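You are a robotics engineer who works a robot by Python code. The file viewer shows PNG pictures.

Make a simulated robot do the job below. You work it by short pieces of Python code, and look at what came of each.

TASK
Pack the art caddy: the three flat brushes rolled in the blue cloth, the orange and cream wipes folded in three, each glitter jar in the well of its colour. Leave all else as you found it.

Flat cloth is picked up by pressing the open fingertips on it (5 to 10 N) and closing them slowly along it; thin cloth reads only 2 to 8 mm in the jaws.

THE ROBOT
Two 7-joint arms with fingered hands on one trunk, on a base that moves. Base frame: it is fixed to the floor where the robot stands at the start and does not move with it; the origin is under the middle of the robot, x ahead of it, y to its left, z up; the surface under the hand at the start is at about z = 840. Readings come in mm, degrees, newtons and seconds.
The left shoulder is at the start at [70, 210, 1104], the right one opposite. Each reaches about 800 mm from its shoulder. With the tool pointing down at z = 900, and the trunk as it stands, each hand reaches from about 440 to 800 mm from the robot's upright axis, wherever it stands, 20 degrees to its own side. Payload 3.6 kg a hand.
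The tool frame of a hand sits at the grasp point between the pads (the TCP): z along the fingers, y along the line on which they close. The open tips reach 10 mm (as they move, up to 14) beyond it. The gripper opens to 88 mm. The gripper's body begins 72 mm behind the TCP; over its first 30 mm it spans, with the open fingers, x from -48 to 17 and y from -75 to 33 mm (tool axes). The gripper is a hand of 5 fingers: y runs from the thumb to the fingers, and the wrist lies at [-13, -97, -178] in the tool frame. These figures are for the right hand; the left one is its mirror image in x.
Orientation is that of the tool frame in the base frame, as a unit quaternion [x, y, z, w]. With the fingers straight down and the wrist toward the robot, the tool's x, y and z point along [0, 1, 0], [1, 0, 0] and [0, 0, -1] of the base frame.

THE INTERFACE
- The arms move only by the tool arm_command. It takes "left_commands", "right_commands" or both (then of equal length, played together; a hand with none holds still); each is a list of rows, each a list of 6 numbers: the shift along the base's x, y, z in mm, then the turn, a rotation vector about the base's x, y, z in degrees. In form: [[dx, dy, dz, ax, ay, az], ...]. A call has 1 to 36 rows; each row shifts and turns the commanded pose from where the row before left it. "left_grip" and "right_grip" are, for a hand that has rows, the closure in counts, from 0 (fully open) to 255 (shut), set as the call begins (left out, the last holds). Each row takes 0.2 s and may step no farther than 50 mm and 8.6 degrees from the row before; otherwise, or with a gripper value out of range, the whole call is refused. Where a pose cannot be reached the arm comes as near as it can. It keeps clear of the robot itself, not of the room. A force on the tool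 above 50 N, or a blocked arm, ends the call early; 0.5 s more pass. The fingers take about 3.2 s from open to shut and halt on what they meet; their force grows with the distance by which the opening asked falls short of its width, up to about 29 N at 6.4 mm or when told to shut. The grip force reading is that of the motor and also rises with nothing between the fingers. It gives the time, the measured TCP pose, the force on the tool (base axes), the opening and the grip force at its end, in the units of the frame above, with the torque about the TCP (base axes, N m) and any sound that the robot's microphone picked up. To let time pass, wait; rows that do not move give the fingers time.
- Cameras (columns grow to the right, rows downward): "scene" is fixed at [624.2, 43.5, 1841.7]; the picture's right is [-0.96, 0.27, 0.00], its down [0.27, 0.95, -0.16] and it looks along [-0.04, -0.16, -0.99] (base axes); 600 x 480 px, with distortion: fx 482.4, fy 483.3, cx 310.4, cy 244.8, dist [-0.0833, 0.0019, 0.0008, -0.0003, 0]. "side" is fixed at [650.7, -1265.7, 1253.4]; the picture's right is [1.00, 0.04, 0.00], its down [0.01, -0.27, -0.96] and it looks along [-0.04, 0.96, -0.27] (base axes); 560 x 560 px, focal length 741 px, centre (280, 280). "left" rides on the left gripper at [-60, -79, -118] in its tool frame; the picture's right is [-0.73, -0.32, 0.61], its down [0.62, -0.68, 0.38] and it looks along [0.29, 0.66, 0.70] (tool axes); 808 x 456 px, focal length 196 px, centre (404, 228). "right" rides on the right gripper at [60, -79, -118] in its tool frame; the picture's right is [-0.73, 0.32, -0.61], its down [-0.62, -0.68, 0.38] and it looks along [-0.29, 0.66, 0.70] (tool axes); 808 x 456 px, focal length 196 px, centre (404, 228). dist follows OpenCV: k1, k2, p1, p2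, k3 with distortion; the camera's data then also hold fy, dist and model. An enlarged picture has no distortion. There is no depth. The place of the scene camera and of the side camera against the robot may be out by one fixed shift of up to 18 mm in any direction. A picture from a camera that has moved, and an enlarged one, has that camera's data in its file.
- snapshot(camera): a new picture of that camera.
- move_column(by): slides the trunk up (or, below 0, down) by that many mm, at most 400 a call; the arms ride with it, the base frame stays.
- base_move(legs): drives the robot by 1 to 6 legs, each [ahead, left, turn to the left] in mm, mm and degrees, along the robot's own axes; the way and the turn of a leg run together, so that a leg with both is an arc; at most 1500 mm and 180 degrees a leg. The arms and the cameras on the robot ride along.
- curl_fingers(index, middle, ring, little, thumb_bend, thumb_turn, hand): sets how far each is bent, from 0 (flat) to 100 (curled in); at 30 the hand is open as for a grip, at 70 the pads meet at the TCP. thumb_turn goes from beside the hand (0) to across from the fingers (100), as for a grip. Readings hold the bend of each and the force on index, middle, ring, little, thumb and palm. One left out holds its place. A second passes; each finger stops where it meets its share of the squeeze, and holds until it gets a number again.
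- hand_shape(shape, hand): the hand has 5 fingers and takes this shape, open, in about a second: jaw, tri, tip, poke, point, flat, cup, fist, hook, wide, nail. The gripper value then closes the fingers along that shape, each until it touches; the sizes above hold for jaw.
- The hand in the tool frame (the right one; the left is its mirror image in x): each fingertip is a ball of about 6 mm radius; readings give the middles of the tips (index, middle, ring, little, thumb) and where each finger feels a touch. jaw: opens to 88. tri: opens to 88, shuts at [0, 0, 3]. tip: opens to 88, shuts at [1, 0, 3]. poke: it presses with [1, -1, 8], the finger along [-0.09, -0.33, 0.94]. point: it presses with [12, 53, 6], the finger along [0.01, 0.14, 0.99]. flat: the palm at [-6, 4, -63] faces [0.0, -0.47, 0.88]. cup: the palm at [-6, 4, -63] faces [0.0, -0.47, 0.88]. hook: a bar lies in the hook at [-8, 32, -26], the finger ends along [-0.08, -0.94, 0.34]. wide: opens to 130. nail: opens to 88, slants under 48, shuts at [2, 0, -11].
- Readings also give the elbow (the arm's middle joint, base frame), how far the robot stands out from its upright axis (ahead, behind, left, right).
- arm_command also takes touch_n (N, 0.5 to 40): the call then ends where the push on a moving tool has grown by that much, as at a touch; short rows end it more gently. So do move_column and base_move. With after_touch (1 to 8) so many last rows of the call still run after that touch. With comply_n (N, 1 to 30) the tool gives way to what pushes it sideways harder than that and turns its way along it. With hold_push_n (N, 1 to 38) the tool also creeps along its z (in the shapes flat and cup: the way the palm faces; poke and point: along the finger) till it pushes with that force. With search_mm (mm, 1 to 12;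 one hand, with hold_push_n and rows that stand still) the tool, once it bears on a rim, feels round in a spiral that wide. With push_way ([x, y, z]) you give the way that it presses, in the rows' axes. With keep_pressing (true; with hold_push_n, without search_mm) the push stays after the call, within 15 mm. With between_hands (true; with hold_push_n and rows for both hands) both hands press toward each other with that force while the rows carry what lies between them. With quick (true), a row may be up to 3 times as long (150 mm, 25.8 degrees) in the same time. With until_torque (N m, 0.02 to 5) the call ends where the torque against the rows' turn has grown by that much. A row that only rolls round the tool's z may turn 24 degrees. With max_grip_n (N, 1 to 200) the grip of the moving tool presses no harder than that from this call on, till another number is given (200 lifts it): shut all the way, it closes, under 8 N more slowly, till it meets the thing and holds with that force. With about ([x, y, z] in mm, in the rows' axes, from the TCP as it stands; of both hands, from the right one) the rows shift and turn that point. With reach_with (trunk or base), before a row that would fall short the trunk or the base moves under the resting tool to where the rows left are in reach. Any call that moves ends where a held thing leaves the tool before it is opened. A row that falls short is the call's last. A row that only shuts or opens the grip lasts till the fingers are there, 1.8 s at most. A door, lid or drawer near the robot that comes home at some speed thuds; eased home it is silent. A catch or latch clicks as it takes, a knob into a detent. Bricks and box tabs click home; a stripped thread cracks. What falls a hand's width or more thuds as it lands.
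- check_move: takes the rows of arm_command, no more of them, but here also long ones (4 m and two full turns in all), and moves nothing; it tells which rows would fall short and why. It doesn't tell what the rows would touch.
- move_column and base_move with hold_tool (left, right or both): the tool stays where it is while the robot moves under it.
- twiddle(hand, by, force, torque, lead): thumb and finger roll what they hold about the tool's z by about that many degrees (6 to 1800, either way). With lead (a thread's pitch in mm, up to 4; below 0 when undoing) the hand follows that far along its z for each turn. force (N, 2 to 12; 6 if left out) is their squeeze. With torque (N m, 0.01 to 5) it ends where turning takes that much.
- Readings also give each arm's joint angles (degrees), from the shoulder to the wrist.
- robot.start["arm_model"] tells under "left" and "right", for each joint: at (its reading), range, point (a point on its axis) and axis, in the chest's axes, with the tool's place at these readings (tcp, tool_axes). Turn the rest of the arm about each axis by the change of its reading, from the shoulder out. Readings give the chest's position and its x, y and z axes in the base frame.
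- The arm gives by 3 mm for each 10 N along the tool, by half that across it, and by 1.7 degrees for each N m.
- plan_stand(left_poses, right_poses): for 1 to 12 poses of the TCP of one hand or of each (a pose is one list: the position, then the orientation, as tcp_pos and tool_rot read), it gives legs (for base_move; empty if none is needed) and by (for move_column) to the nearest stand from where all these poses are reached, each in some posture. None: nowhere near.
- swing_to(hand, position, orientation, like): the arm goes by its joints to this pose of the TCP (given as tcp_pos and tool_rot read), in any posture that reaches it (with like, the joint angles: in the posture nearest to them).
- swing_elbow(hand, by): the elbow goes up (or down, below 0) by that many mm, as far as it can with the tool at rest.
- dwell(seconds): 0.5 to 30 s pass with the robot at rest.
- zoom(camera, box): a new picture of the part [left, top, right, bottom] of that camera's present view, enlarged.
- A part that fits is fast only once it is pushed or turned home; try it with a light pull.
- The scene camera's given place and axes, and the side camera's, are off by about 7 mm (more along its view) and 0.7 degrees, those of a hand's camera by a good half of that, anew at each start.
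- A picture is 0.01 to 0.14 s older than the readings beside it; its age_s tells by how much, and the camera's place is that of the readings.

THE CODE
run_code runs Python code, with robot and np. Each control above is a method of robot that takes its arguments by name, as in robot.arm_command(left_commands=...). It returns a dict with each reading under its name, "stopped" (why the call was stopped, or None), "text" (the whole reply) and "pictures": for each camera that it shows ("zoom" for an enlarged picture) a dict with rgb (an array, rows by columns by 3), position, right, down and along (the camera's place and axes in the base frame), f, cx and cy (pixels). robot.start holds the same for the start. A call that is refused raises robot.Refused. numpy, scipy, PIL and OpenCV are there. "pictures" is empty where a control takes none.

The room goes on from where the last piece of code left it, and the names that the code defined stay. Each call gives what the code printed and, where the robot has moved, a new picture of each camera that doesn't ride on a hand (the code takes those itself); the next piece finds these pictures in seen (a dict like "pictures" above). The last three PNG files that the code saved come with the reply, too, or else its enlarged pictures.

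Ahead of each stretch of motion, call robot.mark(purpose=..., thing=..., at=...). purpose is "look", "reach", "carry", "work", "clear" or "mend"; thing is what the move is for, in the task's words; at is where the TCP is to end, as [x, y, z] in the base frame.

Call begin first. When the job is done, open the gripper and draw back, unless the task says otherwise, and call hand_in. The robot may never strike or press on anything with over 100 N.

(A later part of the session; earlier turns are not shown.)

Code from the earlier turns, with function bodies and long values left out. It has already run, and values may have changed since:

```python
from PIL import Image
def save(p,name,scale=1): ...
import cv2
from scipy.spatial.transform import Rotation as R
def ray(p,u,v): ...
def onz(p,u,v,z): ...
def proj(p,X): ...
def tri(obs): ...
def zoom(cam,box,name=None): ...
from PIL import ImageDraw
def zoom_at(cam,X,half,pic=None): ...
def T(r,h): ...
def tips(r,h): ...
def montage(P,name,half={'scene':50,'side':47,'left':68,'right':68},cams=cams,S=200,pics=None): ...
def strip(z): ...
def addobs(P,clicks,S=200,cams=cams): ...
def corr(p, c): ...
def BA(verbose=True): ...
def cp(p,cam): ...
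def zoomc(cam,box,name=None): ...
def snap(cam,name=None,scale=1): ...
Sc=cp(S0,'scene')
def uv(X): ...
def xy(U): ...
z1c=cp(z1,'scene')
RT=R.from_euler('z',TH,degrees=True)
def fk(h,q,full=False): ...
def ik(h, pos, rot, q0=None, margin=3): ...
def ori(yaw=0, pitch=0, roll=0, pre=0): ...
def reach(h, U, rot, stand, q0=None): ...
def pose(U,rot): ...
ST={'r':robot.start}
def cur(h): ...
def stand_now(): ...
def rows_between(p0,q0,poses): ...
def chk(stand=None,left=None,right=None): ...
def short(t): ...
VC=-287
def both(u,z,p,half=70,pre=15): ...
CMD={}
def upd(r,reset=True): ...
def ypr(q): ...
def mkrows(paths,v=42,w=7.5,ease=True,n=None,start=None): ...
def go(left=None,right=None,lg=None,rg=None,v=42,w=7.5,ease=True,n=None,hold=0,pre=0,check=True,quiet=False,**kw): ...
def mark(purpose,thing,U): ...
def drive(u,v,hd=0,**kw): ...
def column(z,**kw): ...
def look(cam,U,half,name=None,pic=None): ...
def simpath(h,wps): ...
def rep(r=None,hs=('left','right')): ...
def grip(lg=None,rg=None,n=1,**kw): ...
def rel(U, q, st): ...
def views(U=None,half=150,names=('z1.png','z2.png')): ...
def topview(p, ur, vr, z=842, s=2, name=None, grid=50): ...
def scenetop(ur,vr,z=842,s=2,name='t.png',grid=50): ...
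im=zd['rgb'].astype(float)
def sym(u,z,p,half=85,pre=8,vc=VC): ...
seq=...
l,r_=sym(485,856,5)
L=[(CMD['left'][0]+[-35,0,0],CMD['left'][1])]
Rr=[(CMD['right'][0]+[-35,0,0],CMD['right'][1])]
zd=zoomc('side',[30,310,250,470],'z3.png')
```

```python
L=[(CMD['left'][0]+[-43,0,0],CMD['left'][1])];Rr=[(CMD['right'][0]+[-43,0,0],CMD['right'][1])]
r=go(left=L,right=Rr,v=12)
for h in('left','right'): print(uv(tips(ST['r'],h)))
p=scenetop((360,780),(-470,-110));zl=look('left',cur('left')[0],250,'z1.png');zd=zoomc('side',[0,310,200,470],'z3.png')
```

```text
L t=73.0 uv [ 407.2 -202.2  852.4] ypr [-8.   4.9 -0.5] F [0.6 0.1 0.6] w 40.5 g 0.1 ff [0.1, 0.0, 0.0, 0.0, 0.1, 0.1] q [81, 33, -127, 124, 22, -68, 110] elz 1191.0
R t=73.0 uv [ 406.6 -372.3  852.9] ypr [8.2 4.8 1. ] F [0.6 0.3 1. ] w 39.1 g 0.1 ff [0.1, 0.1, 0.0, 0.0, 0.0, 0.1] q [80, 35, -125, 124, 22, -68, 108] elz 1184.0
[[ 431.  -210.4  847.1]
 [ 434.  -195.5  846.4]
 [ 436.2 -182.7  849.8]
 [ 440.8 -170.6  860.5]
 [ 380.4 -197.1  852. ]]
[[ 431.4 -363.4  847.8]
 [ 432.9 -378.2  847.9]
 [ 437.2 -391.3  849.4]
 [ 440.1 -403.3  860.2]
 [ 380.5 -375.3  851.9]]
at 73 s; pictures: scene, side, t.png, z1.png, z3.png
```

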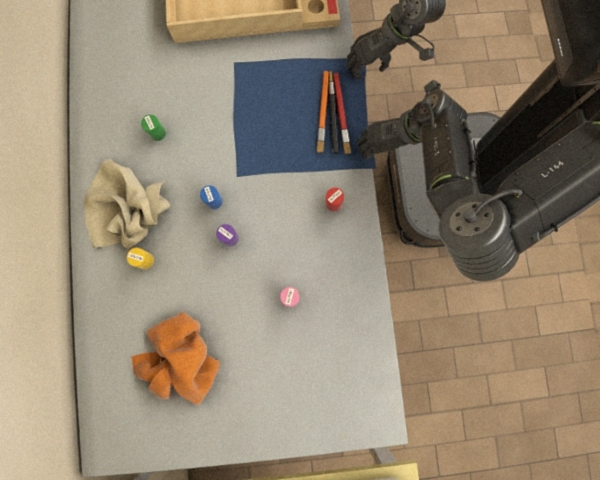

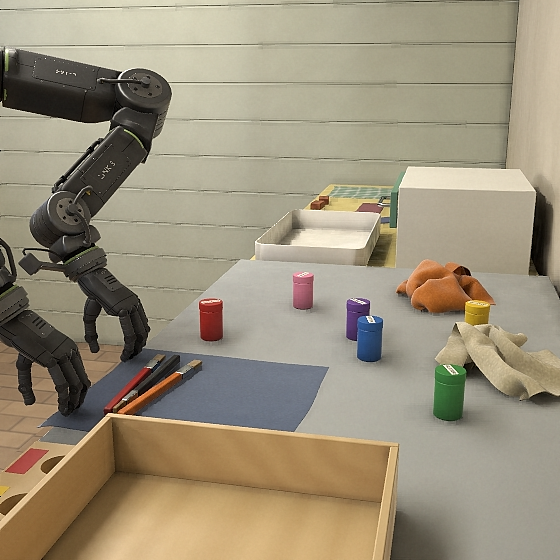

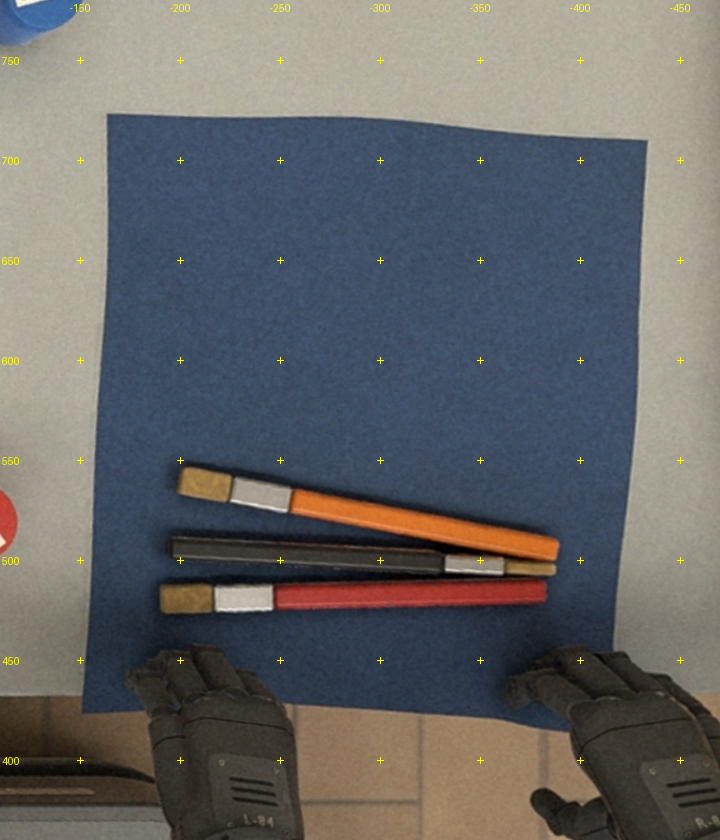

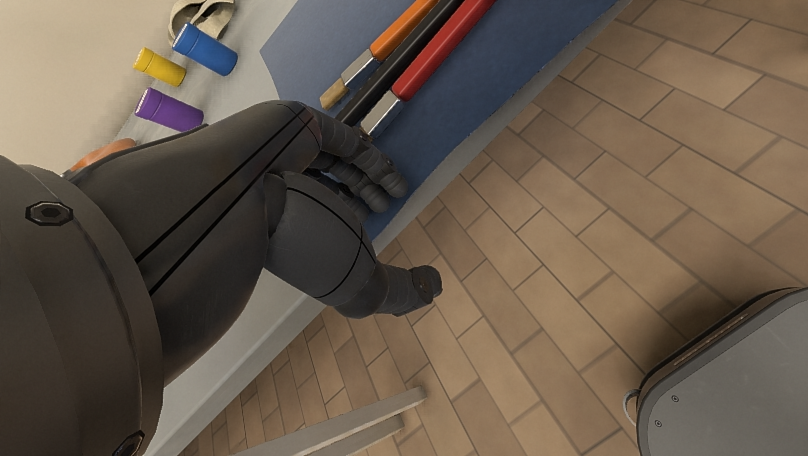

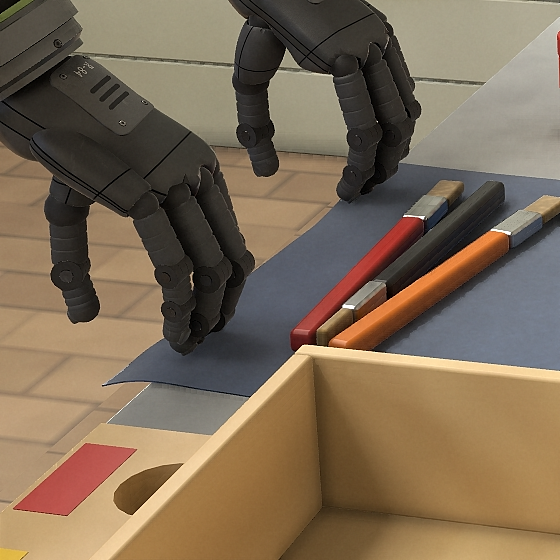

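```python
def at_tip(h,Utip,q,tip):
    # TCP so that the tool point 'tip' lies at Utip
    return np.array(Utip,float)-uv(q.apply(tip)),q
ql=ori(0,-15,0,-8);qr=ori(0,-15,0,8)
fl=[2,26,3.5];fr=[-2,26,3.5]
go(left=[at_tip('left',[438,-203,856],ori(0,0,0,-8),fl),at_tip('left',[458,-203,855],ql,fl),at_tip('left',[460,-203,847],ql,fl)],
   right=[at_tip('right',[438,-371,856],ori(0,0,0,8),fr),at_tip('right',[458,-371,855],qr,fr),at_tip('right',[458,-371,847.5],qr,fr)],v=15,quiet=True)
r=grip(140,140,n=4,hold_push_n=5,push_way=[0,0,-1])
L=[(CMD['left'][0]+[-25,0,0],CMD['left'][1])];Rr=[(CMD['right'][0]+[-19,0,0],CMD['right'][1])]
r=go(left=L,right=Rr,v=6,hold_push_n=5,push_way=[0,0,-1])
for h in('left','right'): print(uv(tips(ST['r'],h)))
p=scenetop((360,780),(-470,-110));zl=look('left',cur('left')[0],250,'z1.png');zd=zoomc('side',[0,310,200,470],'z3.png')
```

```text
>> left_mean force [-0.04, 0.69, 3.57]
  >> right_mean force [-0.25, -0.23, 4.42]
L t=76.0 uv [ 433.4 -200.8  842.6] ypr [ -8.1 -15.1   2.1] F [-0.6  0.9  5.1] w 40.8 g 0.1 ff [0.0, 0.0, 0.0, 0.0, 0.1, 0.0] q [69, 34, -125, 121, -6, -80, 113] elz 1137.0
R t=76.0 uv [ 431.1 -371.9  843.7] ypr [  8.  -15.   -2.3] F [-0.4 -0.5  7.4] w 38.4 g 0.1 ff [0.0, 0.0, 0.0, 0.0, 0.1, 0.0] q [68, 34, -124, 122, -6, -81, 112] elz 1134.0
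L t=77.9 uv [ 410.  -201.6  842.8] ypr [ -8.3 -15.2   2.1] F [ 2.  -0.5  5.7] w 40.5 g 0.1 ff [0.1, 0.1, 0.0, 0.0, 0.0, 0.0] q [59, 38, -117, 124, -12, -82, 105] elz 1105.0
R t=77.9 uv [ 413.7 -372.1  843.6] ypr [  8.  -15.   -2.3] F [ 2.1 -0.1  6.6] w 39.1 g 0.0 ff [0.1, 0.0, 0.0, 0.0, 0.1, 0.0] q [59, 38, -116, 124, -11, -82, 105] elz 1104.0
[[ 434.1 -210.1  846.6]
 [ 437.  -196.6  846.9]
 [ 438.1 -182.1  850.4]
 [ 438.7 -170.   861.9]
 [ 385.  -196.5  833.1]]
[[ 439.1 -363.   846.9]
 [ 440.1 -378.   847.6]
 [ 443.5 -391.4  850.9]
 [ 442.4 -403.3  862.2]
 [ 389.6 -374.9  833.8]]
at 79 s; pictures: scene, side, t.png, z1.png, z3.png
```

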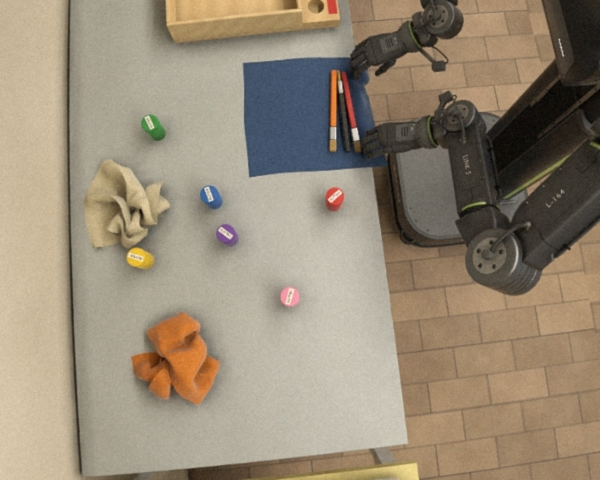

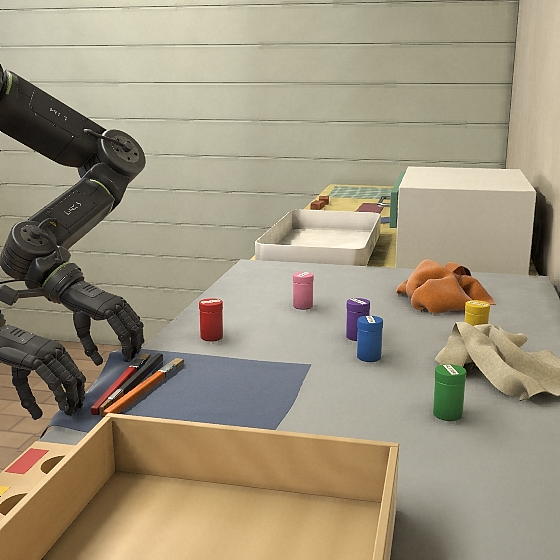

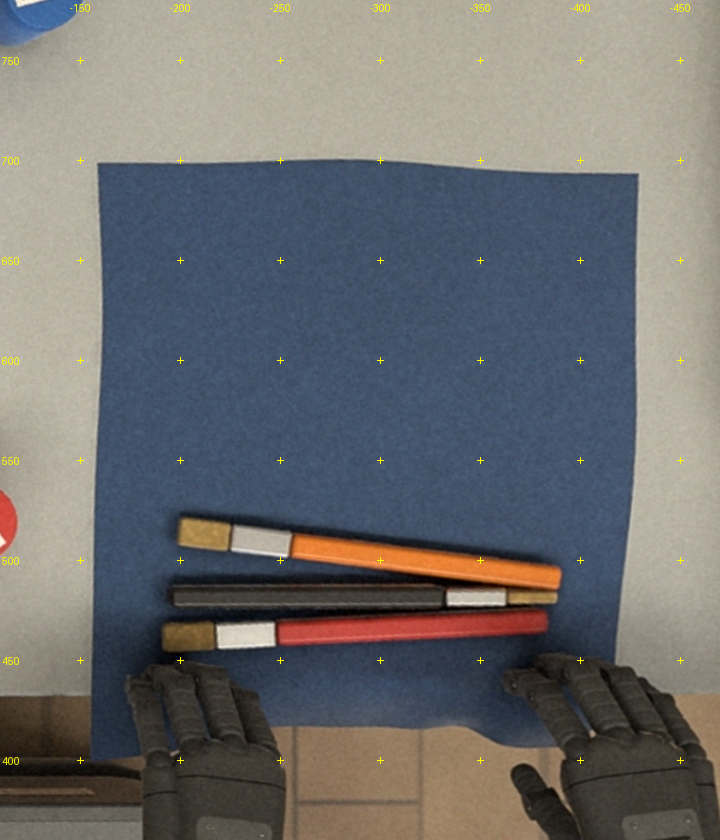

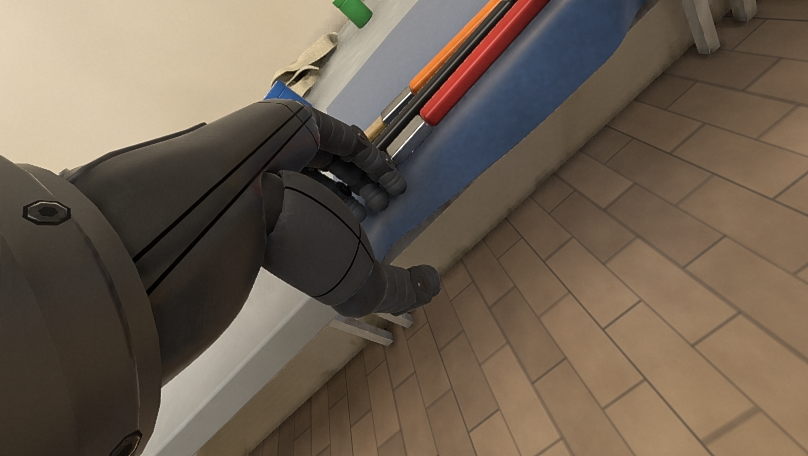

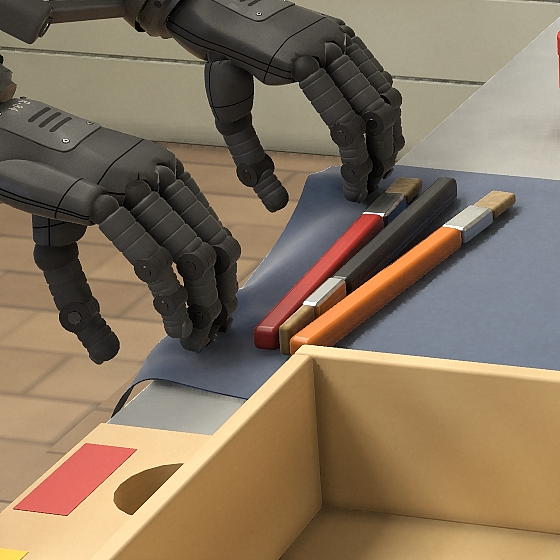

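```python
zl=look('left',[425,-330,835],130,'z1.png');zr=look('right',[425,-250,835],130,'z2.png');zd=zoomc('side',[25,345,125,445],'z3.png')
zs=p
```

```text
at 79 s; pictures: z1.png, z2.png, z3.png
```

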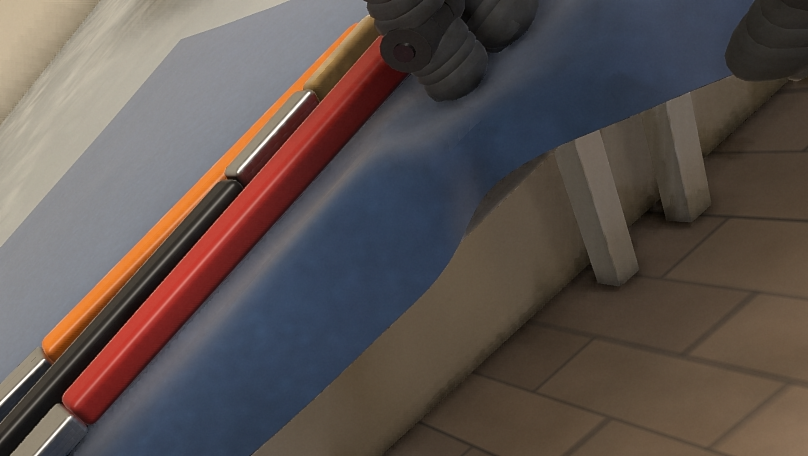

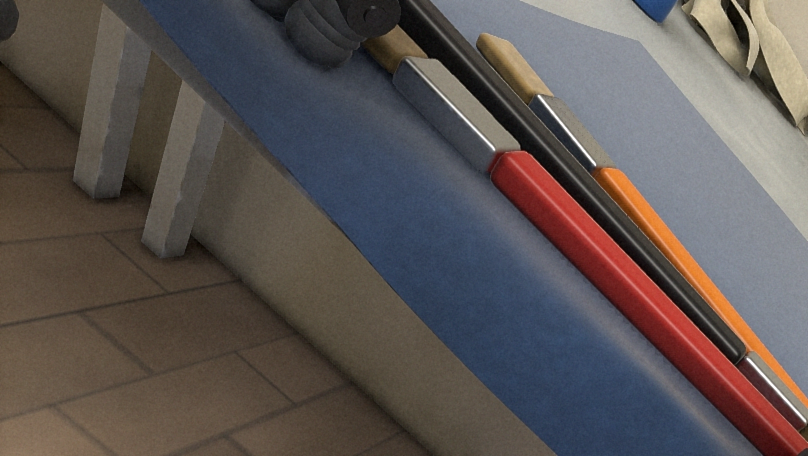

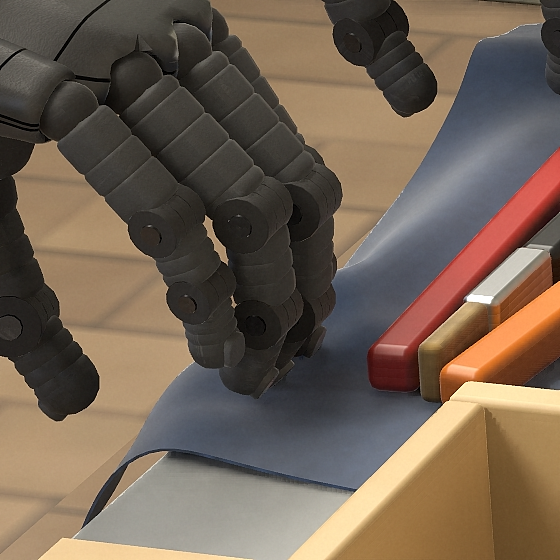

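```python
ev=[-420,-388,-370,-355,-340,-300,-260,-215,-180,-156];eu=[405,406,407.5,412,417.5,416,417,409,401,401]
def hit(p,u,v):
    o,d=ray(p,u,v);best=None
    for t in np.arange(60,400,0.5):
        X=o+d*t; Y=uv(Sc['position']+(X-Sc['position'])*(842-Sc['position'][2])/(X[2]-Sc['position'][2]))
        e=abs(Y[0]-np.interp(Y[1],ev,eu))
        if best is None or e<best[0]: best=(e,uv(X))
    return best[1]
for px in [(250,455),(430,290),(465,240),(490,190),(550,150),(600,130),(730,75)]: print('L',hit(zl,*px))
for px in [(140,0),(200,80),(270,155),(360,255),(450,350),(555,455)]: print('R',hit(zr,*px))
print(uv(onz(zd,85,520,815)),uv(onz(zd,120,470,835)))
```

```text
L [ 414.5 -267.7  827.6]
L [ 413.5 -321.6  826.5]
L [ 414.7 -333.7  829. ]
L [ 415.8 -343.5  833.3]
L [ 412.2 -354.8  832.7]
L [ 409.3 -362.9  829.6]
L [ 403.4 -383.8  821.7]
R [ 406.2 -201.5  843.4]
R [ 407.8 -213.7  838.3]
R [ 409.9 -228.8  835.2]
R [ 412.5 -251.1  830.4]
R [ 414.  -277.   827.3]
R [ 413.3 -310.5  827. ]
[ 403.6 -396.2  815. ] [ 420.8 -408.4  835. ]
at 79 s; pictures: none, as the robot has not moved
```

```python
mark('reach','blue cloth',[415,-287,833])
for h in('left','right'): CMD[h]=cur(h)
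def edgepath(s,v0,v1):
    f=[2*s,30,3.5];P=[]
    for (u,z,p,y,pr,k) in [(435,857,-22,0,8,0),(424,861,-48,5,6,.5),(418,864,-70,9,4,1)]:
        P.append(at_tip(None,[u,v0+(v1-v0)*k,z],ori(-s*y,p,0,-s*pr),f))
    P.append(([415,v1,833],ori(-s*10,-85,0,-s*3)))
    return P
r=go(left=edgepath(1,-203,-204),right=edgepath(-1,-371,-366),lg=115,rg=115)
for h in('left','right'): print(uv(tips(ST['r'],h)))
zl=look('left',[425,-260,835],220,'z1.png');zr=look('right',[425,-310,835],220,'z2.png');zd=zoomc('side',[0,320,160,480],'z3.png')
```

```text
L t=82.0 uv [ 413.2 -203.6  830.9] ypr [-38.9 -83.9  28.7] F [-2.9 -0.   0.7] w 47.9 g 0.0 ff [0.1, 0.0, 0.1, 0.1, 0.0, 0.0] q [1, 22, -63, 70, -130, -81, 143] elz 955.0
R t=82.0 uv [ 414.  -366.4  830.4] ypr [ 39.  -83.9 -28.7] F [-2.3 -0.6 -1. ] w 49.6 g 0.0 ff [0.0, 0.1, 0.0, 0.1, 0.0, 0.1] q [1, 22, -63, 70, -130, -81, 143] elz 955.0
[[ 417.2 -211.2  860.4]
 [ 420.  -198.4  861.5]
 [ 420.6 -182.3  862.4]
 [ 411.6 -168.1  864.9]
 [ 411.9 -202.1  799. ]]
[[ 418.9 -358.8  860. ]
 [ 420.6 -373.8  860.2]
 [ 420.2 -386.3  861.4]
 [ 413.5 -400.9  865.6]
 [ 415.3 -368.2  799.2]]
at 82 s; pictures: scene, side, z1.png, z2.png, z3.png
```

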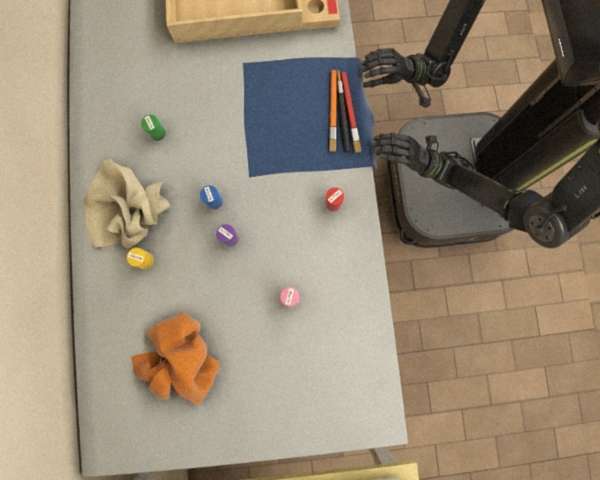

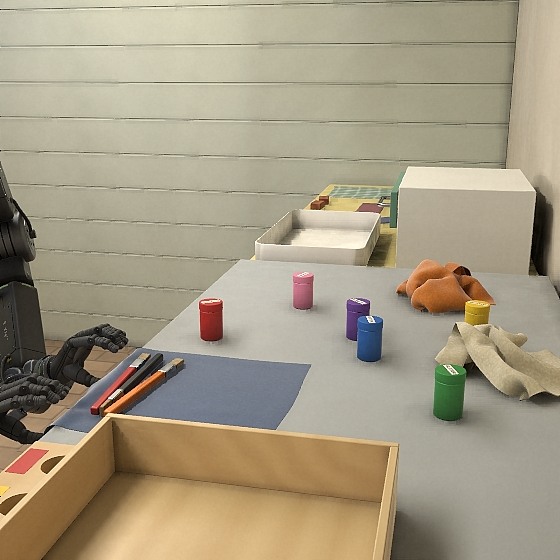

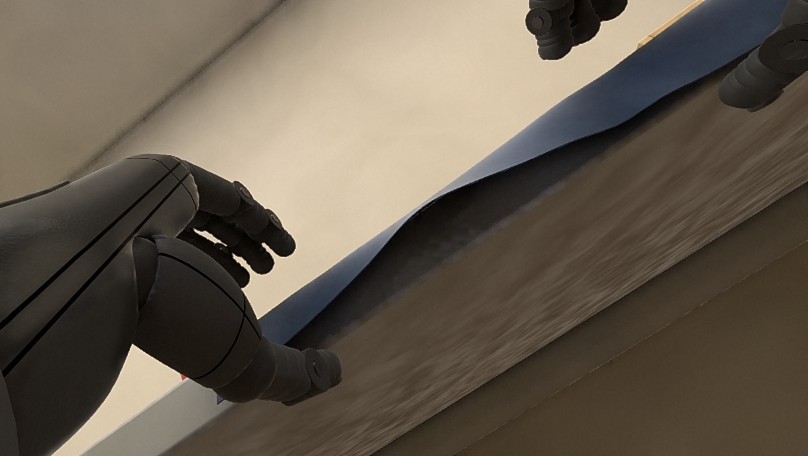

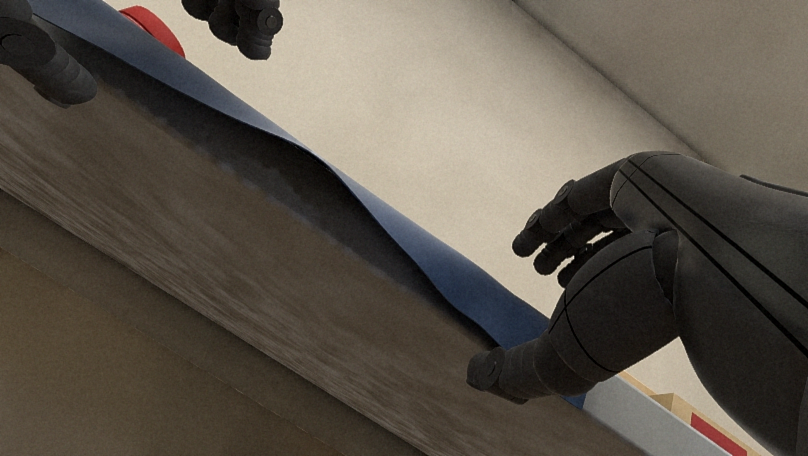

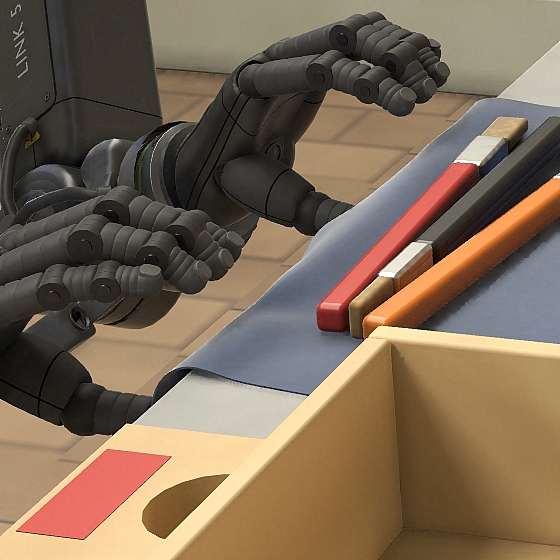

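```python
zs=scenetop((370,470),(-450,-130),s=4,grid=10 if False else 25)
def edgecurve(p,vs,ur=(380,470),z=842):
    im=topview(p,ur,(vs[0],vs[1]),z,4,None,0).astype(int);m=(im[...,2]-im[...,0])>12
    V=[];U=[]
    for j in range(0,m.shape[1],8):
        i=np.where(m[:,j])[0]
        if len(i)>10: V.append(vs[1]-j/4);U.append(ur[1]-np.percentile(i,99.5)/4)
    return V[::-1],U[::-1]
ev,eu=edgecurve(zs,(-430,-150));print(np.array([ev,eu]).T[::6].tolist())
for px in [(283,343),(340,295),(385,245),(430,203),(520,165),(620,125),(670,95),(740,60)]: print('L',hit(zl,*px))
for px in [(500,345),(450,302),(400,245),(330,168),(250,128),(150,80),(80,35)]: print('R',hit(zr,*px))
```

```text
[[-418.0, 461.045], [-406.0, 423.47875], [-394.0, 427.7125], [-382.0, 430.40250000000003], [-370.0, 429.40125], [-358.0, 430.89], [-346.0, 430.63875], [-334.0, 428.14875], [-322.0, 426.40375], [-310.0, 423.41625], [-298.0, 421.17375], [-286.0, 417.68875], [-274.0, 415.1975], [-262.0, 414.4475], [-250.0, 416.1875], [-238.0, 418.92125], [-226.0, 423.89125], [-214.0, 424.885], [-202.0, 425.88125], [-190.0, 427.6725], [-178.0, 427.7125], [-166.0, 427.21500000000003]]
L [ 423.9 -187.7  823.2]
L [ 422.2 -220.5  825.7]
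L [ 415.7 -248.1  829.5]
L [ 412.4 -272.   831.7]
L [ 419.9 -308.9  826.4]
L [ 424.  -345.2  818.5]
L [ 426.9 -366.7  818.3]
L [ 424.4 -387.1  813.4]
R [ 426.6 -372.8  816.2]
R [ 423.4 -344.1  818. ]
R [ 419.7 -313.5  824.5]
R [ 412.4 -274.3  830.9]
R [ 417.2 -241.   827.5]
R [ 423.4 -201.1  823. ]
R [ 423.7 -173.7  821.9]
at 82 s; pictures: t.png
```

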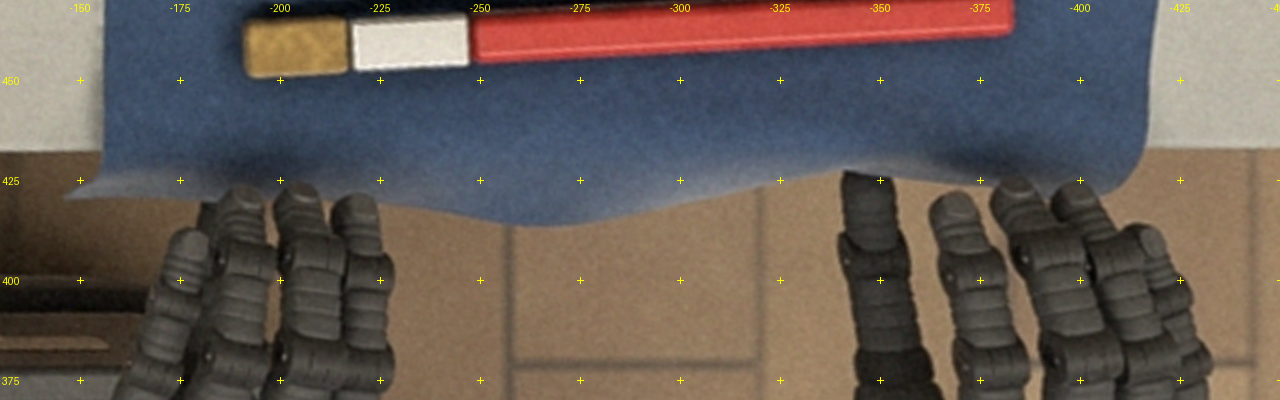

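```python
for h in('left','right'): CMD[h]=cur(h)
def sh(h,d,dq=None):
    U,q=CMD[h]; return U+np.array(d,float),(q if dq is None else dq*q)
def rotv(a): return RT*R.from_euler('y',a,degrees=True)*RT.inv()
go(left=[sh('left',[10.5,-4,0])],right=[sh('right',[7.5,0,-1])],v=6)
print(uv(tips(ST['r'],'left'))[[0,1,4]],uv(tips(ST['r'],'right'))[[0,1,4]])
r=go(left=[sh('left',[-2,0,13])],right=[sh('right',[-2,0,14])],lg=255,rg=255,n=7,hold=3,max_grip_n=10,ease=False)
for h in('left','right'): print(ST['r'][h+'_fingertips'])
zl=look('left',[425,-260,835],180,'z1.png');zr=look('right',[425,-310,835],180,'z2.png');zd=zoomc('side',[0,320,160,480],'z3.png')
```

```text
L t=83.2 uv [ 424.  -207.6  830.6] ypr [-38.9 -83.9  28.7] F [-3.6 -0.2  0.6] w 47.9 g 0.0 ff [0.1, 0.1, 0.0, 0.0, 0.0, 0.0] q [-1, 19, -55, 69, -136, -77, 147] elz 950.0
R t=83.2 uv [ 421.6 -366.2  829.7] ypr [ 39.  -83.9 -28.7] F [-2.8 -1.  -1. ] w 49.6 g 0.1 ff [0.0, 0.0, 0.0, 0.0, 0.0, 0.0] q [-1, 20, -56, 69, -135, -78, 146] elz 951.0
[[ 428.  -215.2  860.1]
 [ 430.8 -202.4  861.2]
 [ 422.6 -206.   798.7]] [[ 426.5 -358.7  859.3]
 [ 428.2 -373.6  859.5]
 [ 422.9 -368.   798.5]]
  >> left_mean force [-2.99, 0.21, 2.16]
  >> right_mean force [-2.12, -0.33, -1.19]
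L t=85.9 uv [ 421.1 -207.4  845. ] ypr [-39.5 -84.1  29.4] F [-4.  -0.5  4.2] w 0.0 g 10.3 ff [0.0, 0.1, 0.1, 0.1, 0.1, 0.0] q [-3, 21, -55, 74, -135, -75, 145] elz 953.0
R t=85.9 uv [ 418.7 -366.2  844.3] ypr [ 38.3 -83.9 -28. ] F [-2.1 -0.7 -1.4] w 0.0 g 10.4 ff [0.0, 0.1, 0.0, 0.0, 0.0, 0.1] q [-2, 22, -56, 74, -134, -76, 144] elz 954.0
[[-4.6, 0.9, 3.1], [8.6, -0.2, 3.7], [24.9, -1.5, 0.1], [36.0, -0.2, -10.0], [-0.3, -9.4, 1.4]]
[[4.1, 3.0, 3.7], [-8.7, 4.0, 4.7], [-24.1, -1.0, -1.0], [-34.5, -0.4, -9.3], [-1.3, -5.1, 4.0]]
at 86 s; pictures: scene, side, z1.png, z2.png, z3.png
```

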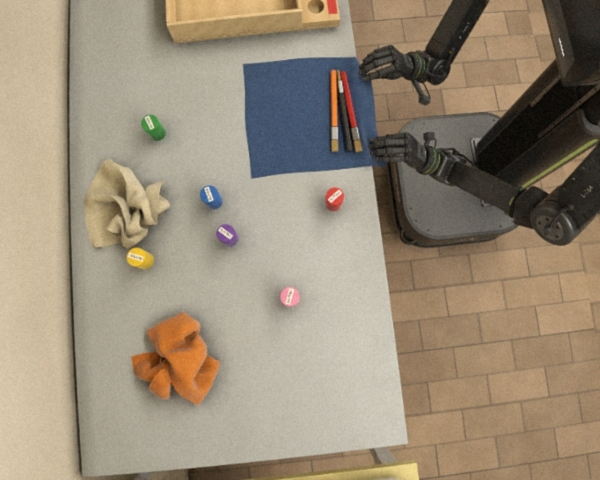

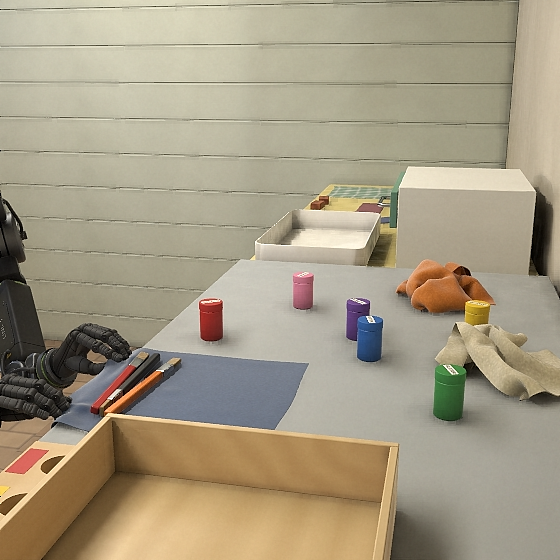

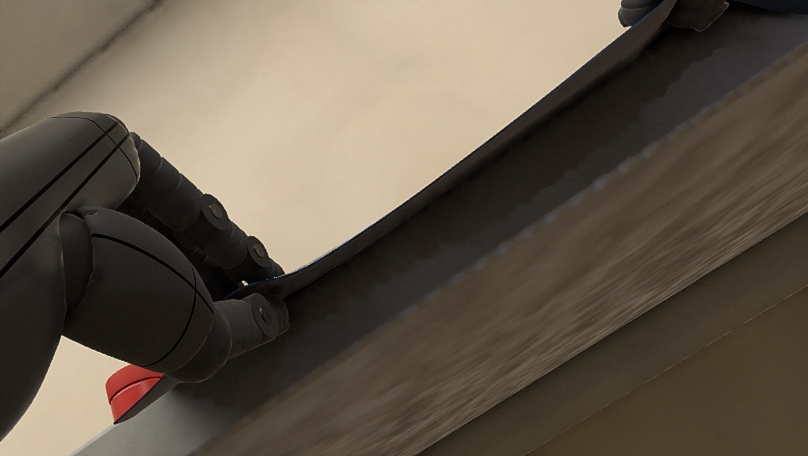

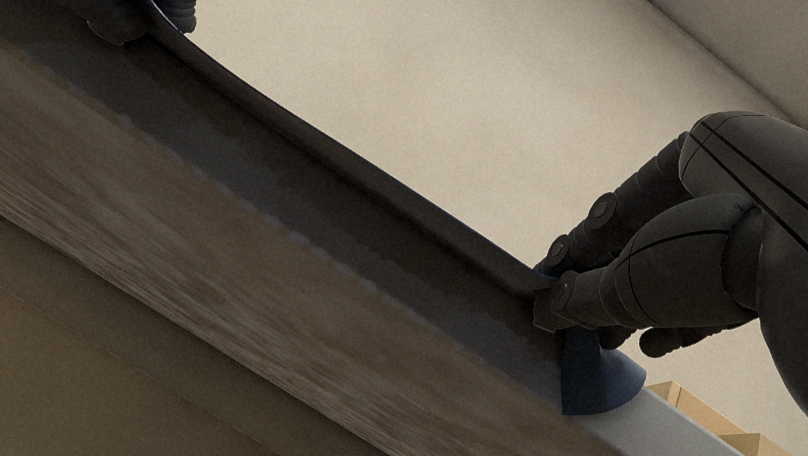

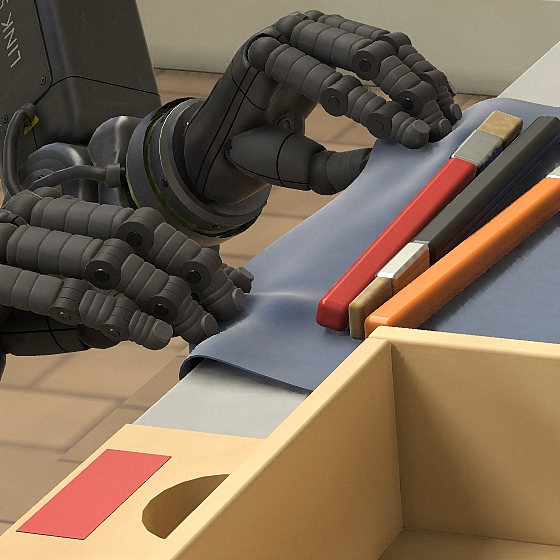

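```python
mark('work','blue cloth',[532,-287,865])
for h in('left','right'): CMD[h]=cur(h)
def pp(lst,vl,vr):
    return dict(left=[([u,vl,z],ori(-y,p,0,-pr)) for u,z,p,y,pr in lst],right=[([u,vr,z],ori(y,p,0,pr)) for u,z,p,y,pr in lst])
r=go(**pp([(422,858,-74,9,4),(432,873,-55,6,6),(458,883,-25,2,9)],-207,-367),v=15)
zl=look('left',[455,-260,865],220,'z1.png');zr=look('right',[455,-310,865],220,'z2.png');zd=zoomc('side',[20,290,200,470],'z3.png')
```

```text
L t=89.1 uv [ 458.8 -207.5  881.9] ypr [-11.9 -24.6   4.1] F [-0.2 -1.  -0.7] w 0.0 g 9.6 ff [0.0, 0.0, 0.1, 0.0, 0.0, 0.0] q [-5, 22, -38, 123, -24, -56, 40] elz 957.0
R t=89.1 uv [ 459.2 -366.3  882.4] ypr [ 12.  -24.7  -4.5] F [-0.3  0.7 -0.7] w 0.0 g 9.9 ff [0.0, 0.1, 0.0, 0.1, 0.1, 0.0] q [-5, 22, -37, 123, -25, -55, 39] elz 956.0
at 89 s; pictures: scene, side, z1.png, z2.png, z3.png
```

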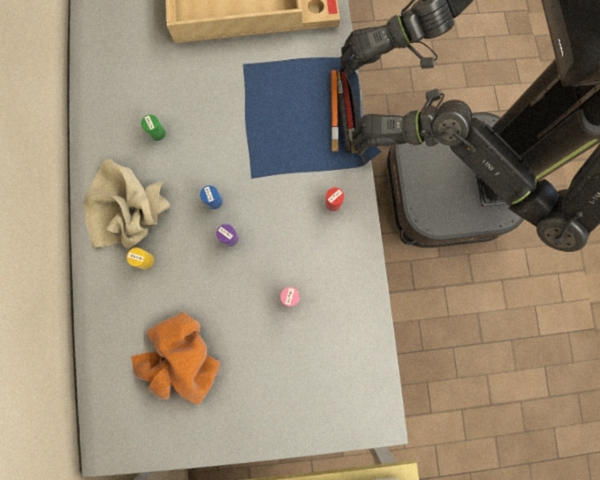

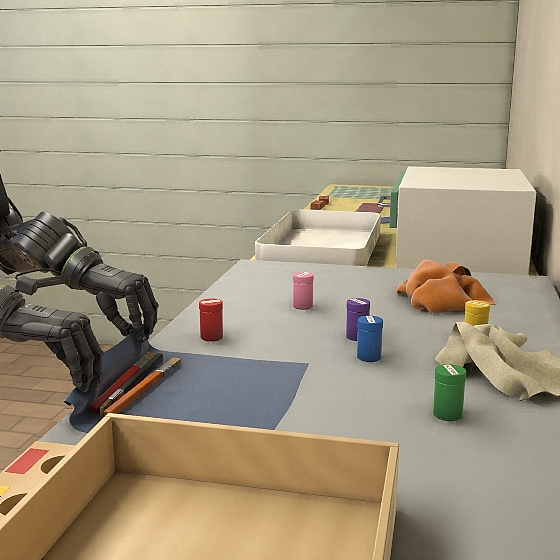

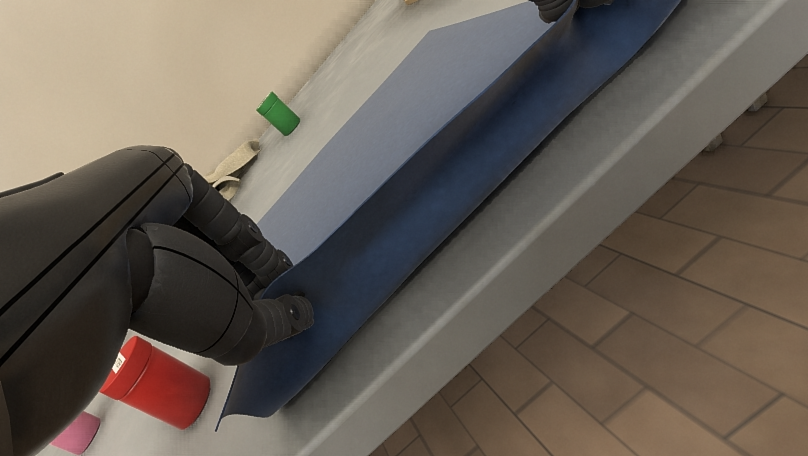

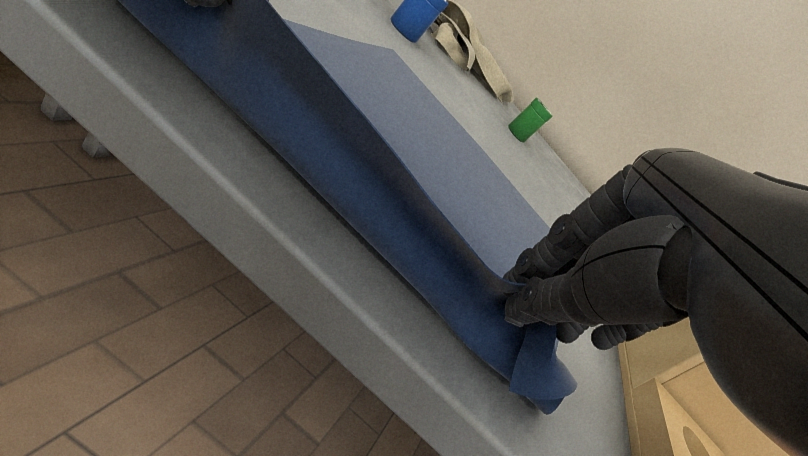

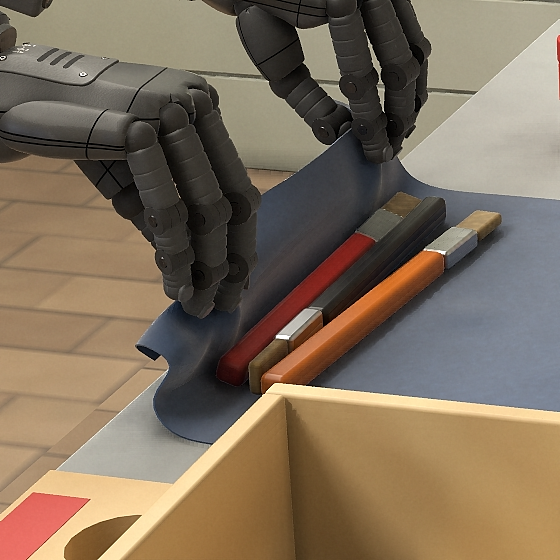

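```python
print(uv(ST['r']['left_elbow']))
r=go(**pp([(490,881,0,0,10),(520,872,20,0,10),(534,866,30,0,10)],-207,-367),v=15)
print(uv(ST['r']['left_elbow']))
zl=look('left',[510,-260,855],220,'z1.png');zs=scenetop((400,720),(-470,-110));zd=zoomc('side',[60,300,240,480],'z3.png')
```

```text
[ 89.1  24.2 957. ]
L t=91.6 uv [ 534.8 -207.1  865.1] ypr [-11.8  29.7  -6. ] F [-0.9 -3.4  1.2] w 0.0 g 10.0 ff [0.1, 0.0, 0.0, 0.0, 0.0, 0.0] q [55, 25, -69, 80, 57, -80, 41] elz 1090.0
R t=91.6 uv [ 534.9 -366.4  865.3] ypr [11.7 29.3  5.8] F [-0.8  2.4  1.2] w 0.0 g 10.4 ff [0.0, 0.0, 0.0, 0.0, 0.0, 0.1] q [57, 26, -72, 80, 59, -78, 43] elz 1099.0
[ 332.4   27.3 1090. ]
at 92 s; pictures: scene, side, z1.png, t.png, z3.png
```

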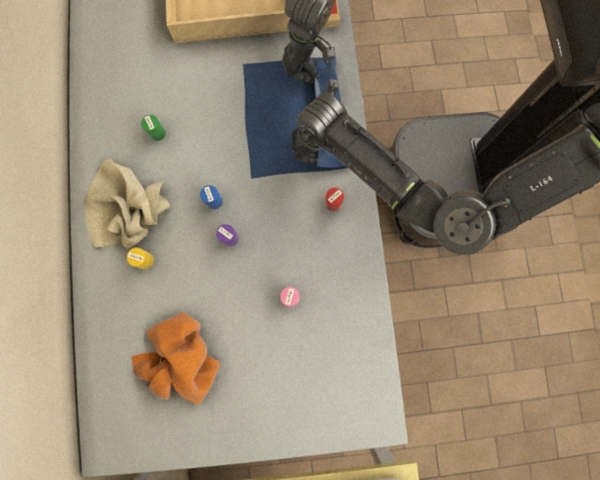

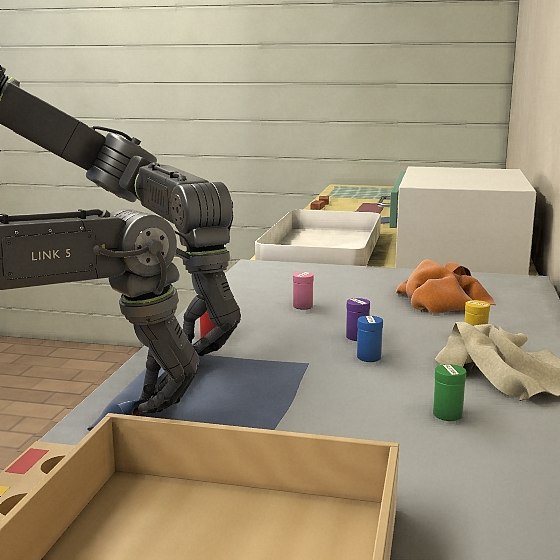

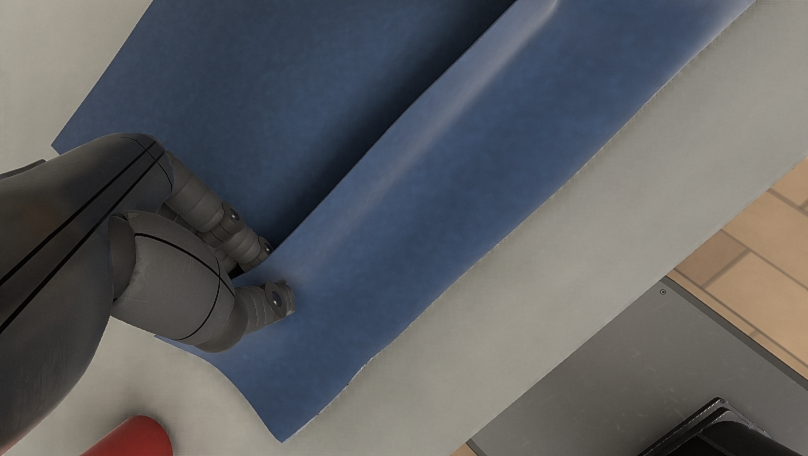

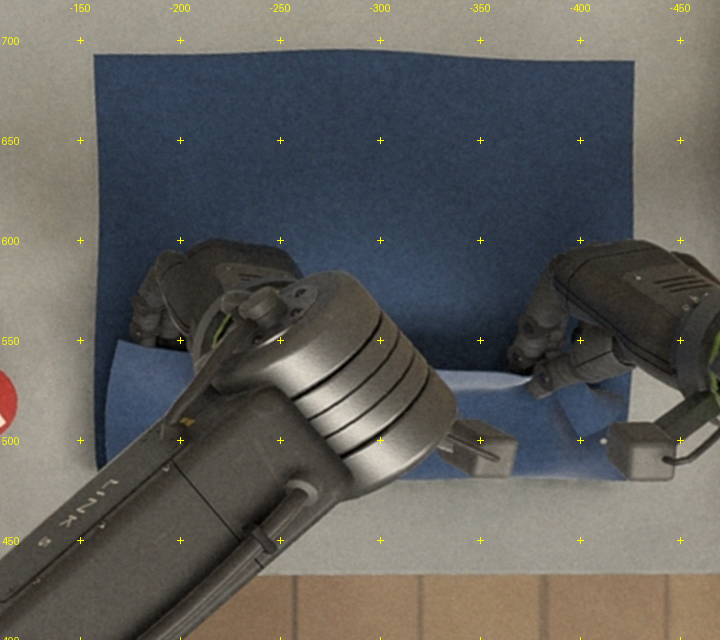

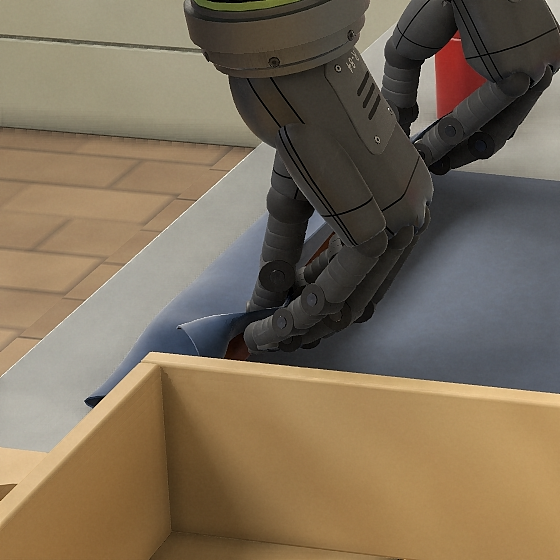

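```python
r=go(**pp([(544,865,30,0,10)],-207,-367),v=6,quiet=True)
grip(185,185)
r=go(**pp([(556,870,28,0,11),(552,895,10,0,13),(520,900,-20,0,15)],-215,-359),lg=70,rg=70,v=25)
zl=look('left',[510,-260,855],220,'z1.png');zs=scenetop((400,720),(-470,-110));zd=zoomc('side',[60,300,240,480],'z3.png')
```

```text
>> left_mean force [-1.71, -1.64, 0.44]
  >> right_mean force [-0.61, 1.49, 1.07]
L t=94.0 uv [ 545.5 -206.7  864.2] ypr [-11.8  29.6  -5.9] F [-1.4 -1.2  0.3] w 24.1 g 0.0 ff [0.1, 0.0, 0.1, 0.0, 0.1, 0.0] q [59, 25, -75, 77, 62, -76, 41] elz 1106.0
R t=94.0 uv [ 545.3 -366.8  864.1] ypr [11.7 29.3  5.8] F [-0.8  0.5  0.9] w 22.4 g 0.1 ff [0.1, 0.1, 0.0, 0.1, 0.0, 0.1] q [61, 25, -78, 77, 63, -74, 42] elz 1113.0
L t=96.5 uv [ 521.4 -214.7  899.1] ypr [-15.9 -19.1   5.2] F [ 0.2  0.1 -0.5] w 64.3 g 0.0 ff [0.0, 0.0, 0.0, 0.0, 0.1, 0.0] q [48, 40, -84, 116, -4, -67, 74] elz 1080.0
R t=96.5 uv [ 521.1 -359.   899.1] ypr [ 16.1 -19.4  -5.5] F [ 0.3 -0.1 -0.2] w 65.3 g 0.1 ff [0.1, 0.1, 0.0, 0.1, 0.1, 0.0] q [51, 40, -87, 116, -4, -67, 76] elz 1088.0
at 96 s; pictures: scene, side, z1.png, t.png, z3.png
```

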